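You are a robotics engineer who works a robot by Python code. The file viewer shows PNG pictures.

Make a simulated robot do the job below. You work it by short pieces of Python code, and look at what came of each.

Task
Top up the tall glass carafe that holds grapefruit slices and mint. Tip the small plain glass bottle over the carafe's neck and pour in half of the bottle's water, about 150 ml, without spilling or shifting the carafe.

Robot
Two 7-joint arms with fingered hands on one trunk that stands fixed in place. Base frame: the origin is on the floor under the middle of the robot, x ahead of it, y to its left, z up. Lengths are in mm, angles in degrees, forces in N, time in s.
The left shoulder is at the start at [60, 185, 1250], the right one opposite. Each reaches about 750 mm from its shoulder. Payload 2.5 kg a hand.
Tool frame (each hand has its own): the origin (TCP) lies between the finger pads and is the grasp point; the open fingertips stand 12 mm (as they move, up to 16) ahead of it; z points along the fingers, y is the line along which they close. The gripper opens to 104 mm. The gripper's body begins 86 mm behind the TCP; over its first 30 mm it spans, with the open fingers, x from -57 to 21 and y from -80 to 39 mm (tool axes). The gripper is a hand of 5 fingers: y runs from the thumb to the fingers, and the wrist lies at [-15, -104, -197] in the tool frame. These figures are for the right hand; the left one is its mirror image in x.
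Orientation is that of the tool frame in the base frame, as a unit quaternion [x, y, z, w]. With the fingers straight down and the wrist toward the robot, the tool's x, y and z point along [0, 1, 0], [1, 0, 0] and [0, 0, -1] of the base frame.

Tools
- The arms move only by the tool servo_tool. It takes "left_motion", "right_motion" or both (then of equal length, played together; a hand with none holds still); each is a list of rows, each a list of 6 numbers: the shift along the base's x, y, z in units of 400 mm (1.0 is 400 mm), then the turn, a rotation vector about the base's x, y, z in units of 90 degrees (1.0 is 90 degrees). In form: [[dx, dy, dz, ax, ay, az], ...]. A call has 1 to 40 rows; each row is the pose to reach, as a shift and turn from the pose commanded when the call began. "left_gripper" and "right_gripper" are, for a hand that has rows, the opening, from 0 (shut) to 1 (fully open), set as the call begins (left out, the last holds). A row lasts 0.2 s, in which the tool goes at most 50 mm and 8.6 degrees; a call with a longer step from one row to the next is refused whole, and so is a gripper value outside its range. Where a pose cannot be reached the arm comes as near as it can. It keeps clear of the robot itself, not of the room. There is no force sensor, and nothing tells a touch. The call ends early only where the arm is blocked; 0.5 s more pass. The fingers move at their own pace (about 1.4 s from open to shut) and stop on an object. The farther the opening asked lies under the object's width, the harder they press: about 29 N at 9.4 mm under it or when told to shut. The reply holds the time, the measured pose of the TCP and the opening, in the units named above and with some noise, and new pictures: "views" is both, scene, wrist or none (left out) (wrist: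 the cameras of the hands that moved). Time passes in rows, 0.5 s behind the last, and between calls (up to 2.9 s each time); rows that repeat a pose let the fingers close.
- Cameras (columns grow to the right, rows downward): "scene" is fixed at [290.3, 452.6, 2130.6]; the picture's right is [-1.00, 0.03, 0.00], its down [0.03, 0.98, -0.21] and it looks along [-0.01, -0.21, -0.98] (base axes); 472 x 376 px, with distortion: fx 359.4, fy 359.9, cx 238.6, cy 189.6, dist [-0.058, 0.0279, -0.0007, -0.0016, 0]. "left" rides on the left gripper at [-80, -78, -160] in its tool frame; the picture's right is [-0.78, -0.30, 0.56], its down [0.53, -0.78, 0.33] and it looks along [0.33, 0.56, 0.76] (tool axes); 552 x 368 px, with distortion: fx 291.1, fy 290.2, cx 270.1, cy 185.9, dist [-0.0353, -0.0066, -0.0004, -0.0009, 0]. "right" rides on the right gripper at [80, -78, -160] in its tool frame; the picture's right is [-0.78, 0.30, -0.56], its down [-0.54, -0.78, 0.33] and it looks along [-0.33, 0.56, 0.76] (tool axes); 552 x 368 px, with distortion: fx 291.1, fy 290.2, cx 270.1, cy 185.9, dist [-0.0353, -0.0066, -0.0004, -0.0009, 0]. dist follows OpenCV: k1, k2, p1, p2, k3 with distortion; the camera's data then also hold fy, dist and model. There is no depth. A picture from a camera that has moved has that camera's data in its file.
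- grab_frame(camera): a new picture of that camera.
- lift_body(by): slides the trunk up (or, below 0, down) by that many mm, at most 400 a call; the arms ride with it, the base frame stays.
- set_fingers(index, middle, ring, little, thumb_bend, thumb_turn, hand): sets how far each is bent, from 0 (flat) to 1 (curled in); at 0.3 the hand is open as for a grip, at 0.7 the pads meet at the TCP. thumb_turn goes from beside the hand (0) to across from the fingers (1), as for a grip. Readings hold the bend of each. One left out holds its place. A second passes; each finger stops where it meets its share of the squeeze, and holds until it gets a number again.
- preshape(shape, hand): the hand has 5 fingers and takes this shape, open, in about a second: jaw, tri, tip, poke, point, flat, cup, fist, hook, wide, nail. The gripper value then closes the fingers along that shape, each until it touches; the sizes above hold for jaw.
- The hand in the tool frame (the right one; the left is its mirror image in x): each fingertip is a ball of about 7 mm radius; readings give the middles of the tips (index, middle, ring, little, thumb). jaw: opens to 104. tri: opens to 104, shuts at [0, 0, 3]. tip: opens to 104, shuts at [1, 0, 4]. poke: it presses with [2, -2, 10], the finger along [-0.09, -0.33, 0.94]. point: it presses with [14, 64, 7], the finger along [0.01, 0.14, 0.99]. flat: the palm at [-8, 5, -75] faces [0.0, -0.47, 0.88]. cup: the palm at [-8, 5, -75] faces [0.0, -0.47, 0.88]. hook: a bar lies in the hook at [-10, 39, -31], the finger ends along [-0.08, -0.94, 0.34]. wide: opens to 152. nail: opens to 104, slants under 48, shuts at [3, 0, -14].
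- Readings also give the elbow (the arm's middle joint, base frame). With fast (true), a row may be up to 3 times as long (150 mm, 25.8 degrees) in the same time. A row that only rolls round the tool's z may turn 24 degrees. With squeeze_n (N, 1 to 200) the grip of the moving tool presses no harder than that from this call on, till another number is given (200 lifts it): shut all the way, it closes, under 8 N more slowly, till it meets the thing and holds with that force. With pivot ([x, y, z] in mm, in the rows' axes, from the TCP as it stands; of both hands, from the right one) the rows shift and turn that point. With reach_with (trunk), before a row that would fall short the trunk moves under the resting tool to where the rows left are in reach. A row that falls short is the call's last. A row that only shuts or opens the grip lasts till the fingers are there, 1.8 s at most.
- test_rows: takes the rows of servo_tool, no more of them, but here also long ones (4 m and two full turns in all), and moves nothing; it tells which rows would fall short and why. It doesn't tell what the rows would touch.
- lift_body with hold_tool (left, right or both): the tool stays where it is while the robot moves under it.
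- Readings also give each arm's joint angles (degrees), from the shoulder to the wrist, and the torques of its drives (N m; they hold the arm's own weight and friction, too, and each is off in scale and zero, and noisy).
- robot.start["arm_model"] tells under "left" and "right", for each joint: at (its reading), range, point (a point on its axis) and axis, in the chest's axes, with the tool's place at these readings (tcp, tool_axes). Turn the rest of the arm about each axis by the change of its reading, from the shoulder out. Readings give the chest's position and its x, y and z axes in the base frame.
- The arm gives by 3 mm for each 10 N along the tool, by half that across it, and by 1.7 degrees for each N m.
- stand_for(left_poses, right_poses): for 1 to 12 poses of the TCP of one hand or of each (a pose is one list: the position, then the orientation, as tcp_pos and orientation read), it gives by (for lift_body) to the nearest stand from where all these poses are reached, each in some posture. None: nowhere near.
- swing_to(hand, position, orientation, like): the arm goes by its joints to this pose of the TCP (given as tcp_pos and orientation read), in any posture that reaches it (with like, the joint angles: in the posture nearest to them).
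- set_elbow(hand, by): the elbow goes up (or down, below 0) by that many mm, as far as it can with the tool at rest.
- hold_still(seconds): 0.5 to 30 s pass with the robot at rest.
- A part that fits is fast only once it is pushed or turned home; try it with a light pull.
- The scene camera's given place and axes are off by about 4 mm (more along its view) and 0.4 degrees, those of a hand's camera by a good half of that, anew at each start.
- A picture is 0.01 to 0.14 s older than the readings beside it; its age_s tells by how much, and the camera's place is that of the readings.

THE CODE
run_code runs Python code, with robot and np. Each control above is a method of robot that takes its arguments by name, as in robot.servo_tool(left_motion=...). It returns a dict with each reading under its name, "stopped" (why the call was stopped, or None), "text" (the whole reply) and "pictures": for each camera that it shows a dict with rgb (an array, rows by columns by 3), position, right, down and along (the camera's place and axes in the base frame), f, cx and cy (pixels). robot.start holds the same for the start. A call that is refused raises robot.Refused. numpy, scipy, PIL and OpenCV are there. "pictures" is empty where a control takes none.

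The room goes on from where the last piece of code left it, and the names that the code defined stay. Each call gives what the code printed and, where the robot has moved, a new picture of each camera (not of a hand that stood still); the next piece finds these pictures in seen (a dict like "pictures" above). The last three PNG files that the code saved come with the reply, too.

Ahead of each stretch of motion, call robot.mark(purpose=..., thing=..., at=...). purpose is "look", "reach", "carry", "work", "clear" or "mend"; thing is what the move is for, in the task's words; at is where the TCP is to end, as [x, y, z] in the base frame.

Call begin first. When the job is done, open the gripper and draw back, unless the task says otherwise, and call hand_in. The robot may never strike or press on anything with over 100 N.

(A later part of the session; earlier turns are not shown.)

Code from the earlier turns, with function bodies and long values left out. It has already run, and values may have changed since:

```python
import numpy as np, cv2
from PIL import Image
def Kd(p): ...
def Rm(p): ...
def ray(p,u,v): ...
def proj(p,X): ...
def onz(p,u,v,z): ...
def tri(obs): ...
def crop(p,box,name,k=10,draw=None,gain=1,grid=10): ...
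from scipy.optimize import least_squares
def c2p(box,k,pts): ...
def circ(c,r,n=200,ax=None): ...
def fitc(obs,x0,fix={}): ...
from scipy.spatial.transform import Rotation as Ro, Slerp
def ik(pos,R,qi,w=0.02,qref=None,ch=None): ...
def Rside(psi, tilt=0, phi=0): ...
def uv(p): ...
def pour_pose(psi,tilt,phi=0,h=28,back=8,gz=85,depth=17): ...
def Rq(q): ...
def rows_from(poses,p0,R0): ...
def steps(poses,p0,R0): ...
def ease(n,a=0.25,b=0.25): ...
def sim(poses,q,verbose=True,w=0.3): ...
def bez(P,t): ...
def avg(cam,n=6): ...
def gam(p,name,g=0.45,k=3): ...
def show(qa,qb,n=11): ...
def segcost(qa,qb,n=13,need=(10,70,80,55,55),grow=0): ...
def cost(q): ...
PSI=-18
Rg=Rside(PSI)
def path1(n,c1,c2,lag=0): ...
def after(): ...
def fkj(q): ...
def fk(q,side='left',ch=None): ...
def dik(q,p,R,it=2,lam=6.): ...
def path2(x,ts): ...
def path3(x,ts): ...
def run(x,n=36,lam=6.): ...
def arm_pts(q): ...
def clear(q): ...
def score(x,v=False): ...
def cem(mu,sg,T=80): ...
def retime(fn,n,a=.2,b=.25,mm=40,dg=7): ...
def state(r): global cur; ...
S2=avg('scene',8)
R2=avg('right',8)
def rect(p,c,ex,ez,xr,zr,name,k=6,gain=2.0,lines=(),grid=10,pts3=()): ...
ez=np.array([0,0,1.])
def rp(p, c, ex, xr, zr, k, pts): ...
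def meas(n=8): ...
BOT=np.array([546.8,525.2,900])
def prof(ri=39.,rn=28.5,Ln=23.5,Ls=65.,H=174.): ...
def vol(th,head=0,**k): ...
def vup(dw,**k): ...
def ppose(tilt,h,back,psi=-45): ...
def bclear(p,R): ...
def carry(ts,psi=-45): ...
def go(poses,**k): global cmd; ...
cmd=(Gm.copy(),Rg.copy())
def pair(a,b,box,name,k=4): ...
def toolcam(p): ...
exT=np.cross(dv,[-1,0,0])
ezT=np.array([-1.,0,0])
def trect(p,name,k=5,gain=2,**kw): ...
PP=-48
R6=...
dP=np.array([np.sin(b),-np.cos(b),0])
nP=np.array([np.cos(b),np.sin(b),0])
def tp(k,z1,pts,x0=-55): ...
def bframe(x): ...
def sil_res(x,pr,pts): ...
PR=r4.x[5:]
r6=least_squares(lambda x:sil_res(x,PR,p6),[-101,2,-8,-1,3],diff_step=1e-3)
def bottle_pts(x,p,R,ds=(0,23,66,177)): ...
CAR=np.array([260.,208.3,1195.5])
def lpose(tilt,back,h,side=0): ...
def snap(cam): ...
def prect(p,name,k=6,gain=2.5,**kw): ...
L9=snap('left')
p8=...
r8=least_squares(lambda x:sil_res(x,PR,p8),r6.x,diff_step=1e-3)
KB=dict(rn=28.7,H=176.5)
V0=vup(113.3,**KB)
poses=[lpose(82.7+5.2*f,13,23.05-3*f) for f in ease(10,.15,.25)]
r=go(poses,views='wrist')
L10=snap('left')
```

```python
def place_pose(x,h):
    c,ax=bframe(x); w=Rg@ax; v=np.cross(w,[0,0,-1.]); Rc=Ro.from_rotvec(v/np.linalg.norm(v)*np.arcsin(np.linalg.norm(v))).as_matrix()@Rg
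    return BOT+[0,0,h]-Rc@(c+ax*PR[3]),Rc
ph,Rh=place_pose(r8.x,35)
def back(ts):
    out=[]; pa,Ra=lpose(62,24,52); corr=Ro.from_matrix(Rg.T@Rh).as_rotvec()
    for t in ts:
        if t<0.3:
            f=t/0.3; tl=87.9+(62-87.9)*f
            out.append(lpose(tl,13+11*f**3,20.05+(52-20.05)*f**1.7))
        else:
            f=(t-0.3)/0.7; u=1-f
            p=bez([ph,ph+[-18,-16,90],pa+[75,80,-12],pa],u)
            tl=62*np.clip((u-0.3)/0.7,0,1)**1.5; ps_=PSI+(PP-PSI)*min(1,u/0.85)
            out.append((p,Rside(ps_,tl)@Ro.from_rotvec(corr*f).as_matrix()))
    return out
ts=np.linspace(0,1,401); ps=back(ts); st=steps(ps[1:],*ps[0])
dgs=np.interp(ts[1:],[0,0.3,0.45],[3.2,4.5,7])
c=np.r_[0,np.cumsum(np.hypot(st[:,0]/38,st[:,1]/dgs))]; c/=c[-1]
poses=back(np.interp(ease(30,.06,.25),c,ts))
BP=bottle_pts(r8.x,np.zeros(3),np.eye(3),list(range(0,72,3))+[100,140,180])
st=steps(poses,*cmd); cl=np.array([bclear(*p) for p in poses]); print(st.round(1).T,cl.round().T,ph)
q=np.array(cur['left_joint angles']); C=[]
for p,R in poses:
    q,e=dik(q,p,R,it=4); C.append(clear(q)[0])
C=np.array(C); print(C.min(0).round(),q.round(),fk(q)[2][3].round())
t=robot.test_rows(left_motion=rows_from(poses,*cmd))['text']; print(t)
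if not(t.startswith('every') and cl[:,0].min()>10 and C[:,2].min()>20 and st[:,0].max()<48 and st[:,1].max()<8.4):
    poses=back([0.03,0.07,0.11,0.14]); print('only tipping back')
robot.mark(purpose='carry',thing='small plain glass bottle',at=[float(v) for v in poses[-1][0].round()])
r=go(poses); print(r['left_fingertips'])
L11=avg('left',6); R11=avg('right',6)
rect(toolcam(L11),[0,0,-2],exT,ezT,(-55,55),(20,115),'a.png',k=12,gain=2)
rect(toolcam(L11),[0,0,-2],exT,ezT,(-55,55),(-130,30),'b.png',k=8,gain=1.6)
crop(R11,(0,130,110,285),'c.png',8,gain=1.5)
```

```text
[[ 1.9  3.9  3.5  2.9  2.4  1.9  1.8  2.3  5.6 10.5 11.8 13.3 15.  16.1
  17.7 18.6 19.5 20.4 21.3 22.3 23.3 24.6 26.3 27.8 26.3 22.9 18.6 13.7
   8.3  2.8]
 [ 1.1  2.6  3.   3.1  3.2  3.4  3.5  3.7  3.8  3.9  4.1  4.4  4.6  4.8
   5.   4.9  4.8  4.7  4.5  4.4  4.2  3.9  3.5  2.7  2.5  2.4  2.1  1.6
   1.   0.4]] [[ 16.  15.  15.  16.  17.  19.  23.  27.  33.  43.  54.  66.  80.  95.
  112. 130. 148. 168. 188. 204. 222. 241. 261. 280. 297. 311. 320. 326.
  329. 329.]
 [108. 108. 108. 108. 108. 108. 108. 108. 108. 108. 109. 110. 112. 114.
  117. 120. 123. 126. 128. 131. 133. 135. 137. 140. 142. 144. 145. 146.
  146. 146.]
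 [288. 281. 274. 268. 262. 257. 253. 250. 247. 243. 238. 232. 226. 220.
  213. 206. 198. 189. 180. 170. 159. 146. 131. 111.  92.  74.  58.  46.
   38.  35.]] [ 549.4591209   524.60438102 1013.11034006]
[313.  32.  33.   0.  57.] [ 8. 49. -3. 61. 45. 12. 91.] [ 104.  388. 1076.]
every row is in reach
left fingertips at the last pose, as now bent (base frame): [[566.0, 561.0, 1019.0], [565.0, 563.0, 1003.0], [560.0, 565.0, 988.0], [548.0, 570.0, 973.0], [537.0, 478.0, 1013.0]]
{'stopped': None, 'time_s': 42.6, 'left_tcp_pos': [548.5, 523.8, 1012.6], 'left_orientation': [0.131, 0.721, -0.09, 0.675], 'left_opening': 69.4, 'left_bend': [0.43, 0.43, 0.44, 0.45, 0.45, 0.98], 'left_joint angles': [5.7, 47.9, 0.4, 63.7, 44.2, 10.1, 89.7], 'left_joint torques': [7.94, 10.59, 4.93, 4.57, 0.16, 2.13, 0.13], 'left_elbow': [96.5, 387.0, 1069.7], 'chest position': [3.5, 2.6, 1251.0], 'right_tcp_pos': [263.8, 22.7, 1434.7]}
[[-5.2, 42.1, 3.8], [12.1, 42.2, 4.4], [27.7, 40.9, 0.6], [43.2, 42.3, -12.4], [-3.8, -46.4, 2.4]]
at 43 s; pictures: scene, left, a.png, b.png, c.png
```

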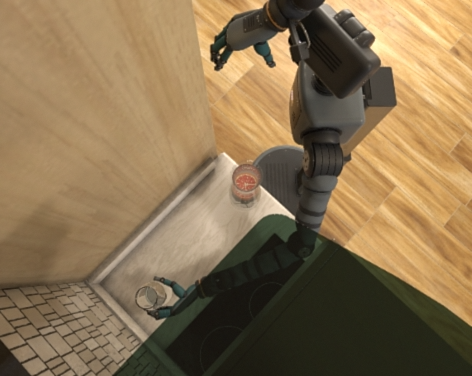

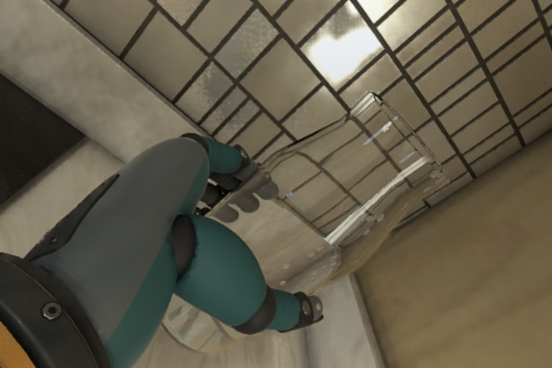

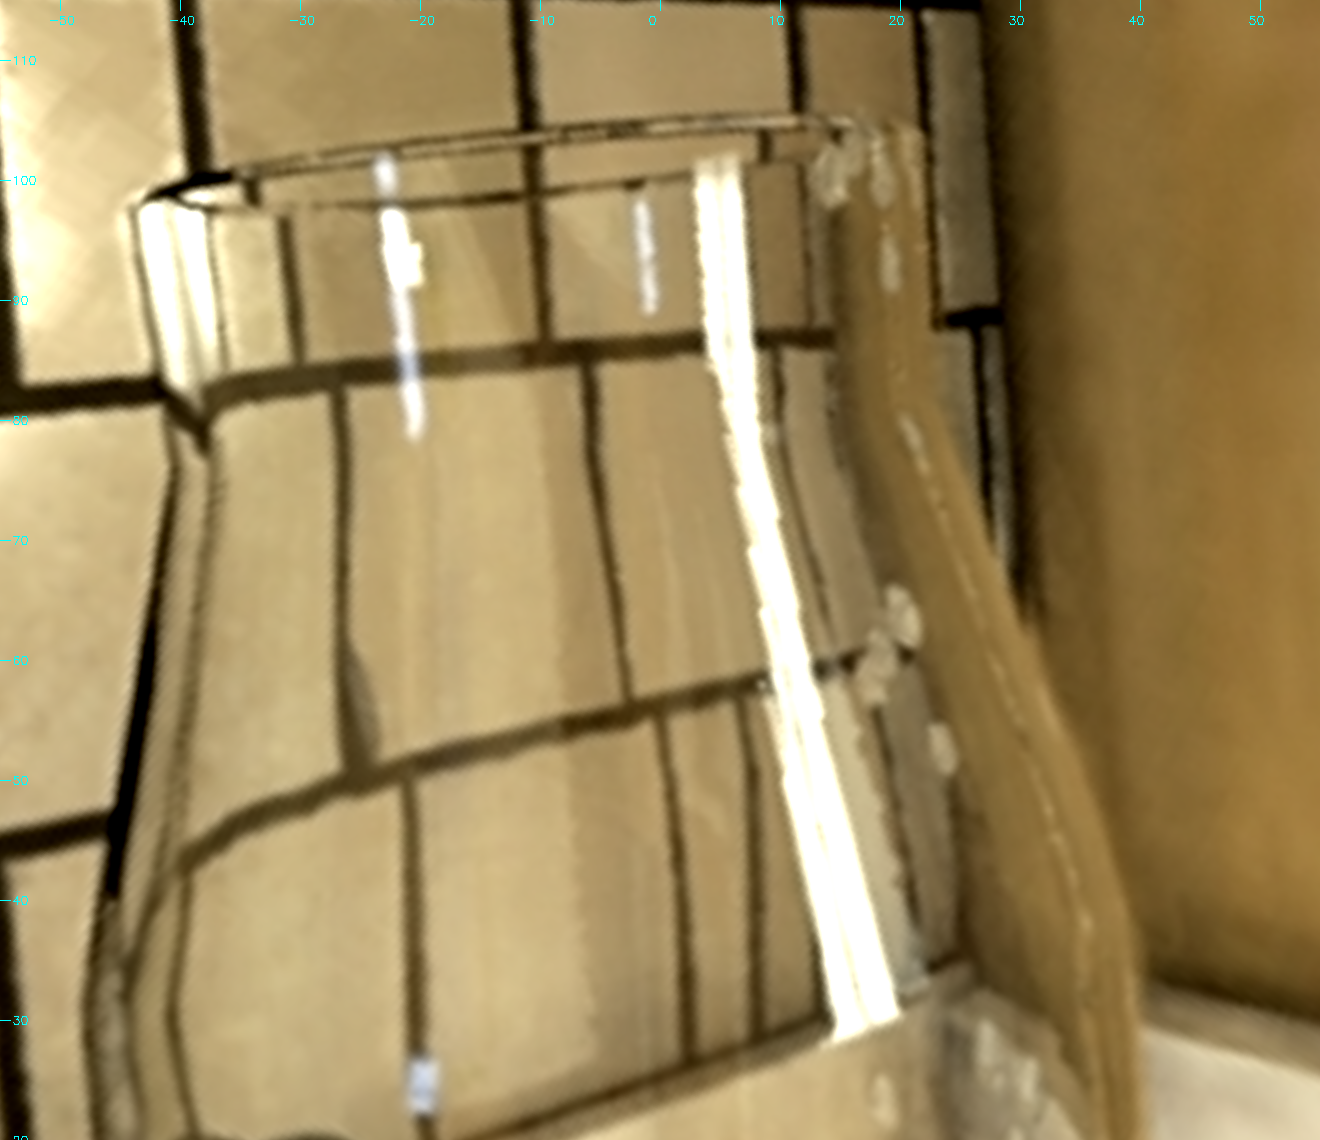

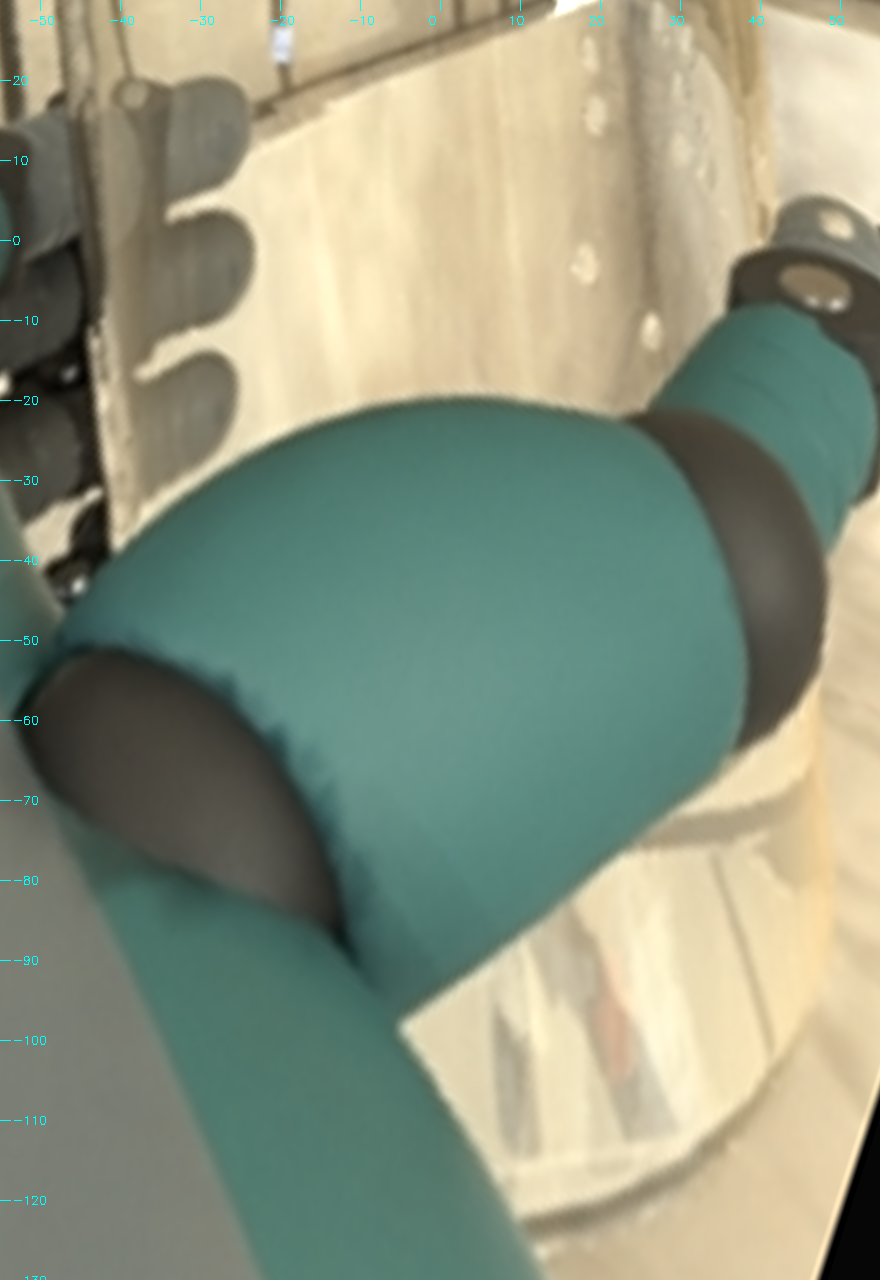

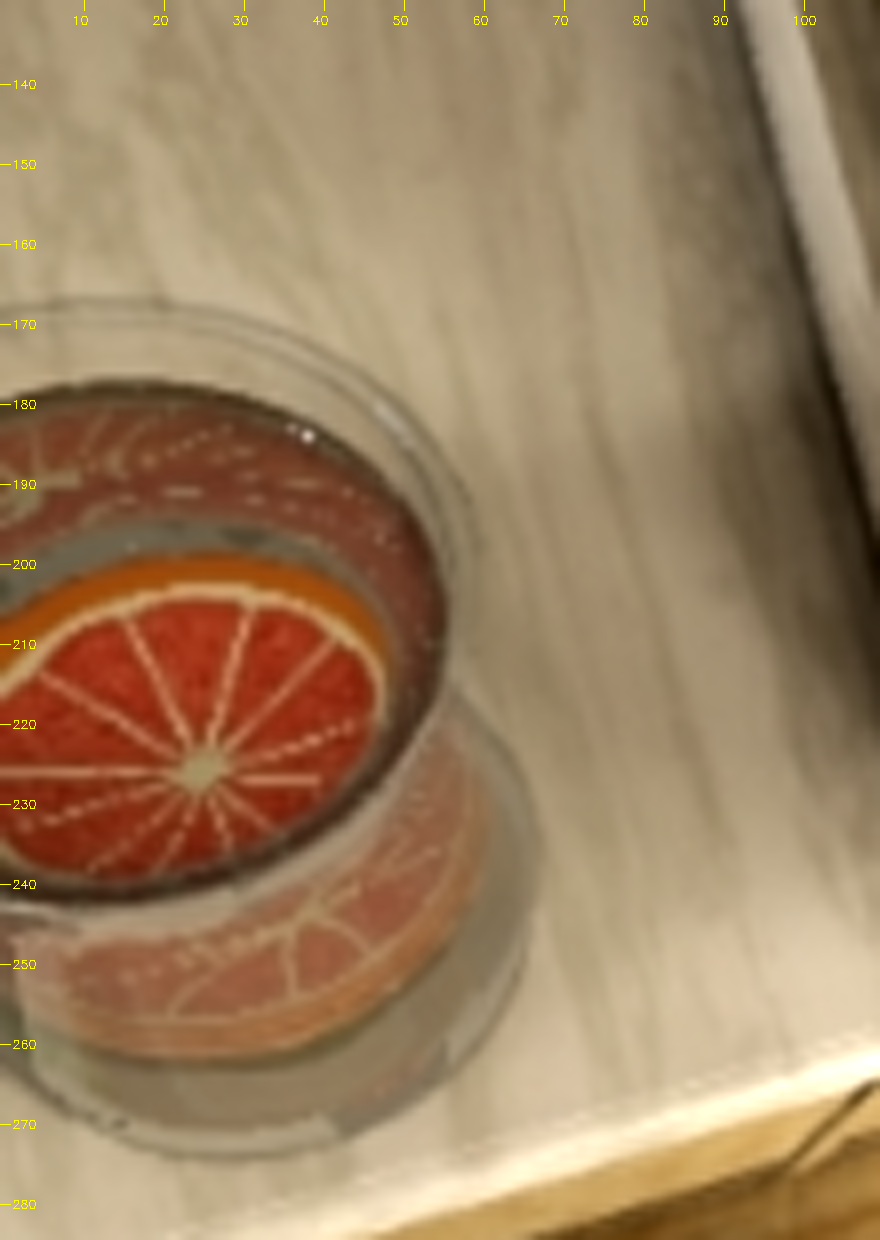

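```python
p11=np.vstack([tp(12,115,[(131,208),(922,130),(640,119),(400,145),(800,114),(168,450),(938,395),(85,1000),(91,1130),(1141,1000)]),tp(8,30,[(68,100),(88,340),(105,520),(826,780),(831,900),(560,1248),(700,1160),(790,1050)])])
r11=least_squares(lambda x:sil_res(x,PR,p11),r8.x,diff_step=1e-3); print(r11.x.round(2),r11.fun.round(1))
Rt=Rq(cur['left_orientation']); print('axis',(Rt@bframe(r11.x)[1]).round(3))
def ringfit(p,pts,cxy):
    f=lambda x:[np.hypot(*(onz(p,u,v,x[0])[:2]-cxy))-x[1] for u,v in pts]
    r=least_squares(f,[1150,36]); return r.x.round(1),np.abs(r.fun).max().round(1)
B=(0,130)
w0=c2p(B,8,[(10,518),(80,492),(170,481),(260,497),(350,550),(410,630),(425,700),(395,795),(320,865),(215,908),(110,922),(20,910)])
w1=c2p(B,8,[(10,393),(130,379),(230,392),(320,432),(400,495),(443,580),(445,650),(410,750),(330,835),(220,887),(110,903),(20,896)])
rim=c2p(B,8,[(20,303),(120,297),(220,310),(310,345),(390,400),(450,470),(478,550)])
for cxy in ((260,208.3),(258.5,207.5)):
    a=ringfit(R6,w0,np.array(cxy)); b=ringfit(R11,w1,np.array(cxy)); print(cxy,a,b,ringfit(R11,rim,np.array(cxy)))
    (z0,ra),(z1,rb)=a[0],b[0]; print('ml',np.pi*(z1-z0)*(ra*ra+ra*rb+rb*rb)/3000)
S11=avg('scene',6)
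crop(S11,(215,145,285,215),'a.png',12,gain=1.3,draw=[(circ(CAR,44,60),(0,255,0))])
crop(S11,(120,260,200,335),'b.png',12,gain=1.5)
```

```text
[-100.51    6.83  -11.53   -3.59    4.87] [ 0.2 -0.1  0.1 -0.1 -0.  -0.2 -0.2  0.3 -0.1  0.5 -0.6  0.1  0.4  0.3
 -0.2  0.5 -0.4 -0.5]
axis [ 0.006 -0.018 -1.   ]
(260, 208.3) (array([1131.7,   35.9]), np.float64(0.9)) (array([1169.7,   39.8]), np.float64(0.8)) (array([1192.2,   44. ]), np.float64(0.4))
ml 171.178535022123
(258.5, 207.5) (array([1137.6,   35.7]), np.float64(1.1)) (array([1175.3,   39.6]), np.float64(1.4)) (array([1195.4,   44.4]), np.float64(0.3))
ml 168.0387110851974
at 43 s; pictures: a.png, b.png
```

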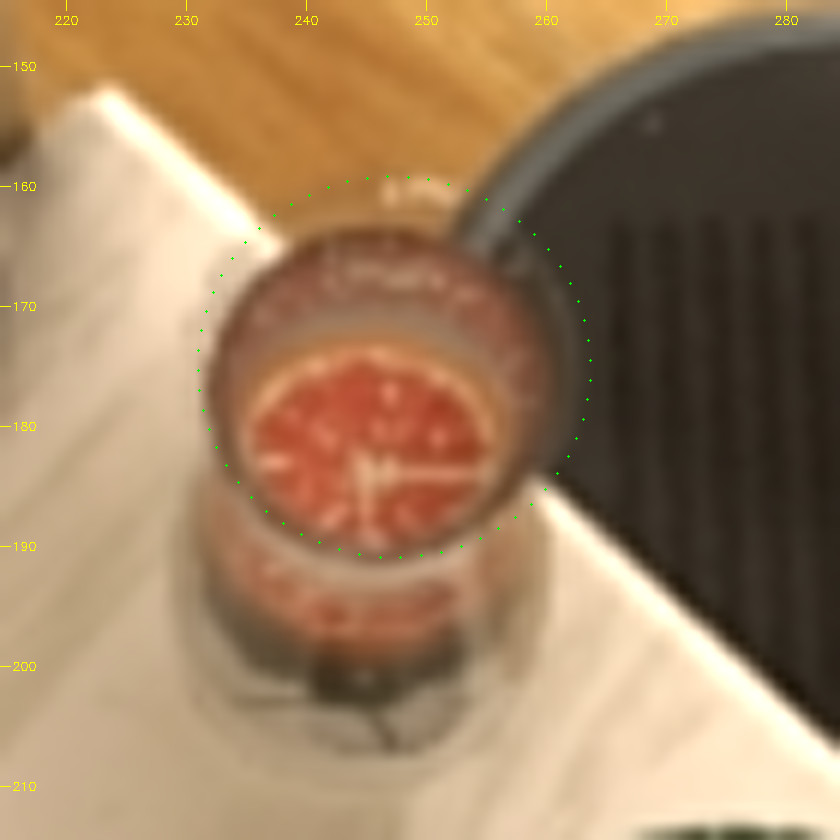

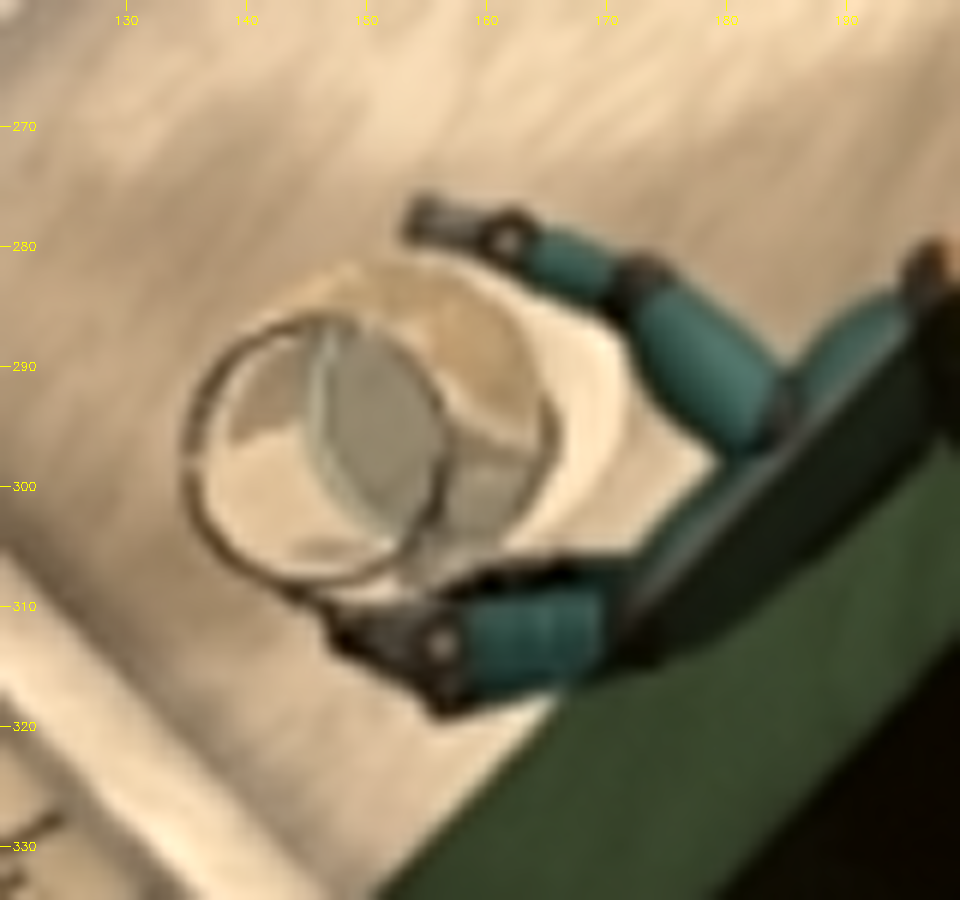

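```python
pp,Rp=place_pose(r11.x,0.2); print(pp)
sl=Slerp([0,1],Ro.from_matrix([cmd[1],Rp])); a=cmd[0].copy()
poses=[(a+(pp-a)*np.array([min(1,1.5*t),min(1,1.5*t),t]),sl(min(1,1.5*t)).as_matrix()) for t in ease(7,.25,.7)]
robot.mark(purpose='carry',thing='small plain glass bottle',at=[float(v) for v in pp.round()])
r=go(poses)
L12=avg('left',4)
d=BOT[:2]-L12['position'][:2]; d/=np.linalg.norm(d); ex=np.array([d[1],-d[0],0])
rect(L12,[BOT[0],BOT[1],0],ex,ez,(-70,70),(850,1100),'a.png',k=5)
```

```text
[549.45433382 523.79654006 979.05754729]
{'stopped': None, 'time_s': 44.3, 'left_tcp_pos': [549.3, 522.8, 981.1], 'left_orientation': [0.138, 0.724, -0.085, 0.671], 'left_opening': 69.6, 'left_bend': [0.43, 0.43, 0.44, 0.45, 0.46, 0.98], 'left_joint angles': [9.9, 47.3, -7.4, 54.9, 42.5, 17.3, 92.7], 'left_joint torques': [7.76, 9.41, 3.48, 3.55, -0.06, 1.66, 0.02], 'left_elbow': [114.2, 381.8, 1071.9], 'chest position': [3.2, 2.5, 1251.0], 'right_tcp_pos': [263.4, 22.7, 1434.8]}
at 44 s; pictures: scene, left, a.png
```

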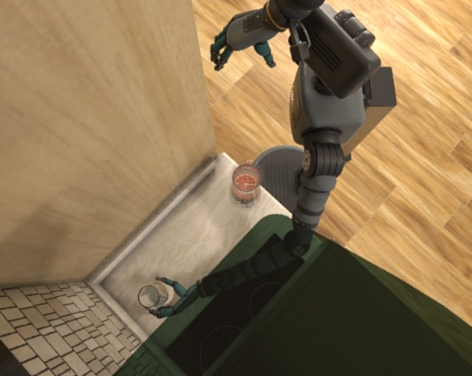

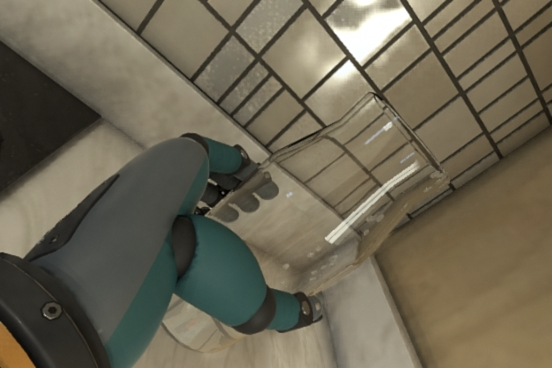

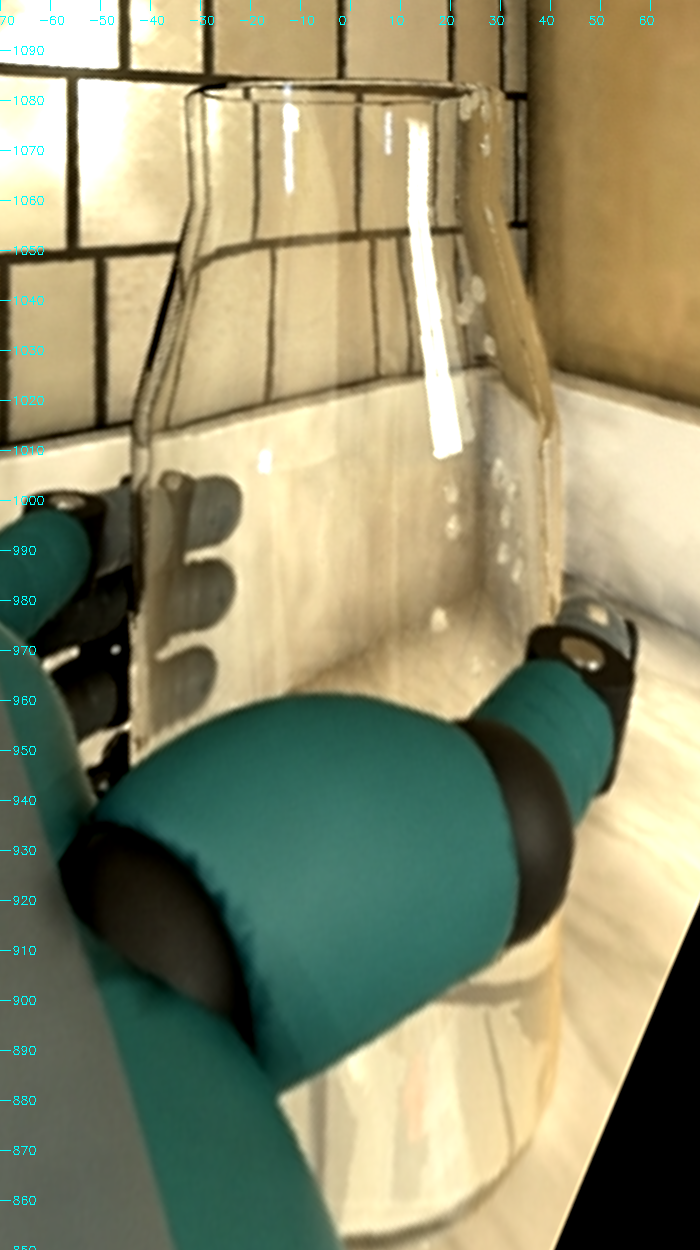

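```python
a,Ra=cmd[0].copy(),cmd[1].copy(); end=a-Rg[:,2]*150+[0,0,45]
robot.mark(purpose='clear',thing='small plain glass bottle',at=[float(v) for v in end.round()])
r=robot.servo_tool(left_motion=[[0]*6],left_gripper=1.0); print(r['left_opening'])
poses=[(bez([a,a-Rg[:,2]*60,a-Rg[:,2]*115+[0,0,10],end],t),Ra) for t in ease(9,.4,.35)]
print(robot.test_rows(left_motion=rows_from(poses,*cmd))['text'])
if r['left_opening']>98:
    r=go(poses)
L13=avg('left',8); S13=avg('scene',6); R13=avg('right',6)
d=BOT[:2]-L13['position'][:2]; D13=np.linalg.norm(d); d/=D13; ex13=np.array([d[1],-d[0],0]); print(D13,L13['position'])
rect(L13,[BOT[0],BOT[1],0],ex13,ez,(-70,70),(860,1100),'a.png',k=6)
im=np.hstack([crop(p,(125,140,300,335),'b.png',5,grid=0) for p in(S2,S13)]); Image.fromarray(im).save('b.png')
im=np.hstack([crop(p,(0,0,150,310),'c.png',4,grid=0) for p in(R2,R13)]); Image.fromarray(im).save('c.png')
```

```text
99.1
every row is in reach
left fingertips at the last pose, as now bent (base frame): [[428.0, 623.0, 1033.0], [428.0, 625.0, 1016.0], [424.0, 628.0, 999.0], [403.0, 632.0, 986.0], [389.0, 513.0, 1020.0]]
{'stopped': None, 'time_s': 47.7, 'left_tcp_pos': [406.5, 569.3, 1024.1], 'left_orientation': [0.136, 0.726, -0.084, 0.669], 'left_opening': 98.7, 'left_bend': [0.3, 0.3, 0.3, 0.31, 0.34, 0.97], 'left_joint angles': [-40.0, 56.9, 24.2, 78.3, 51.9, 22.5, 98.7], 'left_joint torques': [2.09, 8.09, 4.44, 1.45, 0.04, 1.16, -0.03], 'left_elbow': [-15.3, 417.9, 1133.0], 'chest position': [1.5, 3.3, 1251.0], 'right_tcp_pos': [263.6, 22.7, 1434.7]}
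310.25191377330776 [ 236.8  537.7 1113. ]
at 48 s; pictures: scene, left, a.png, b.png, c.png
```

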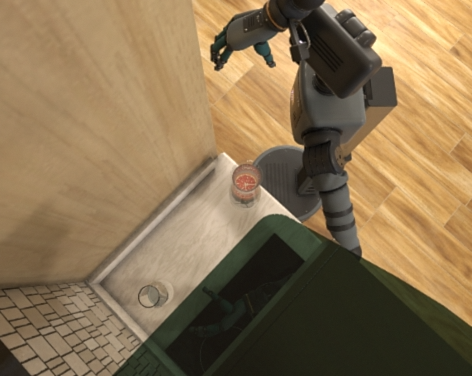

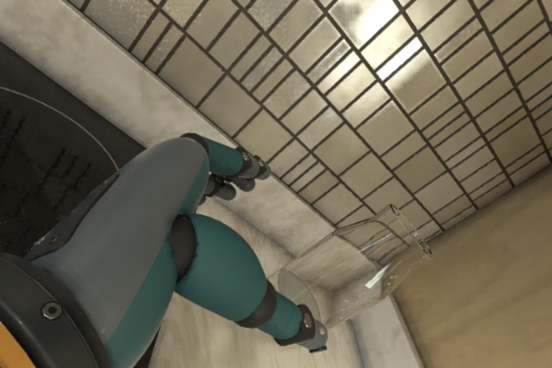

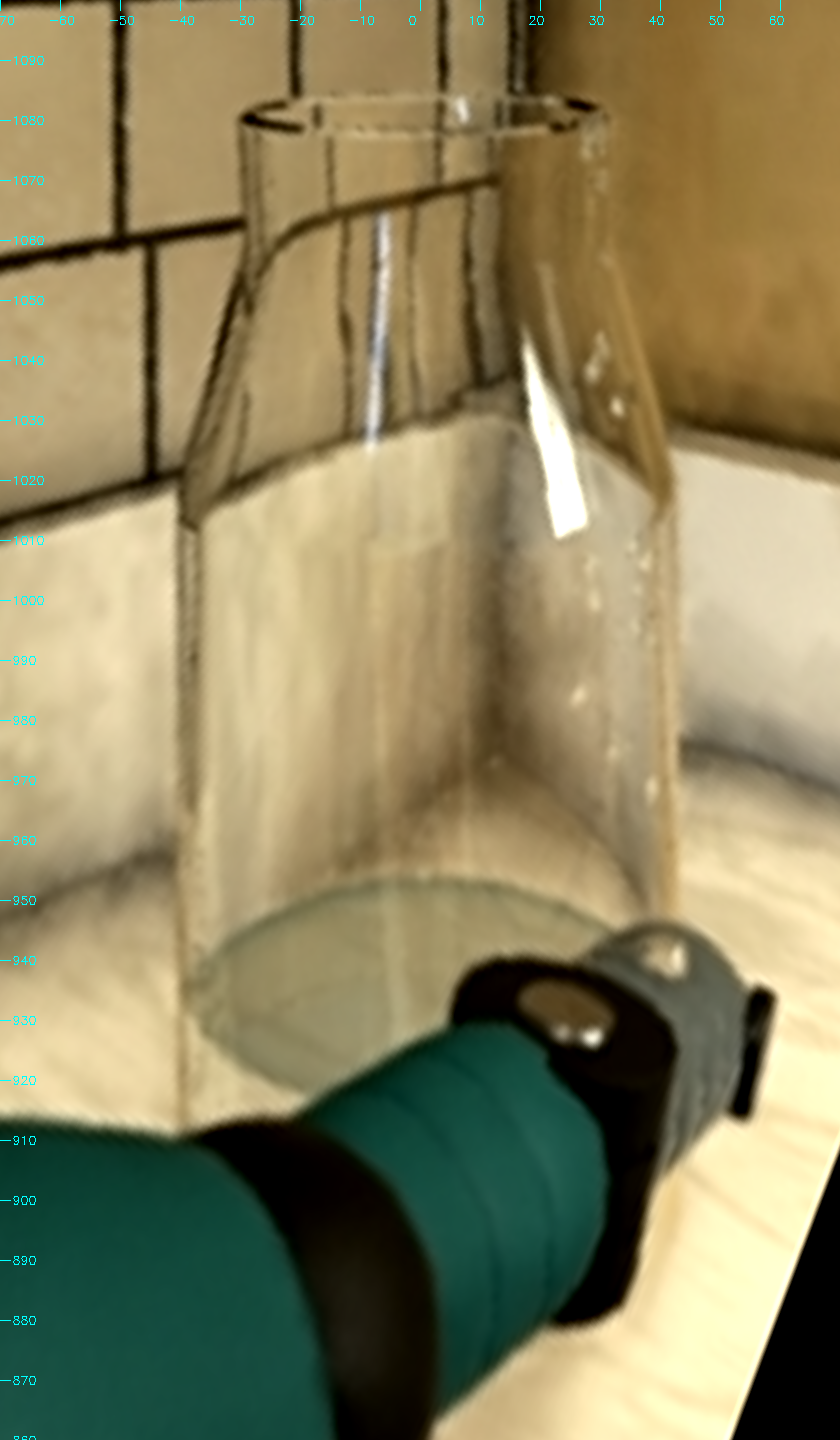

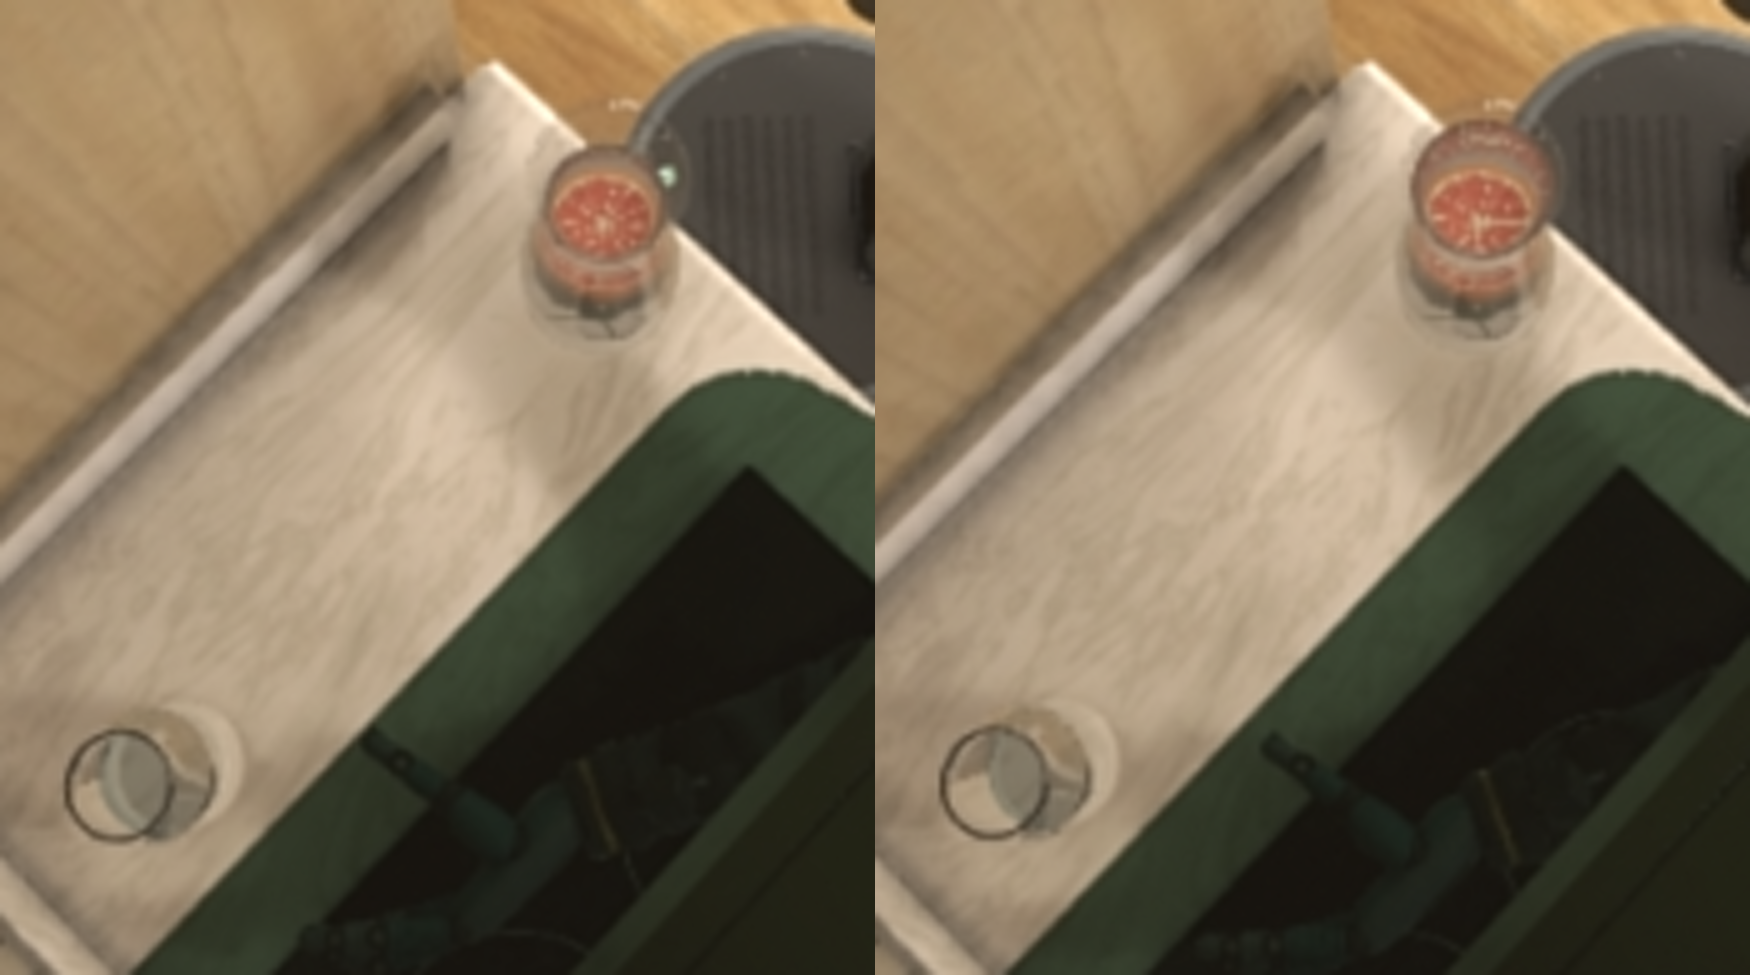

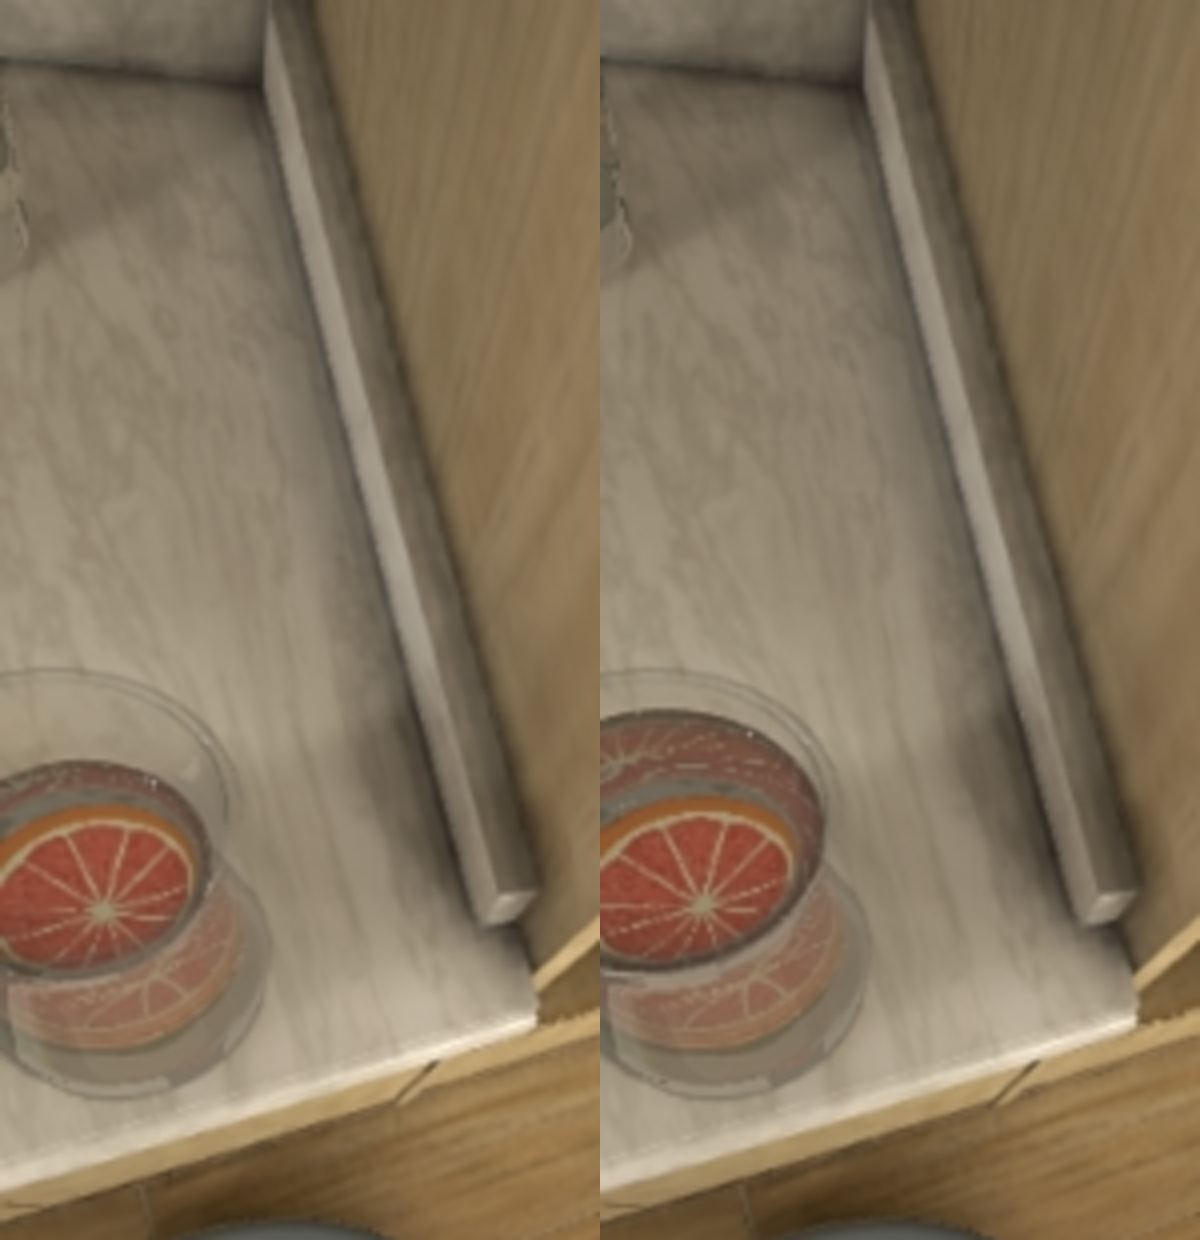

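Request:
hand_in()

```text
Handed in.
```

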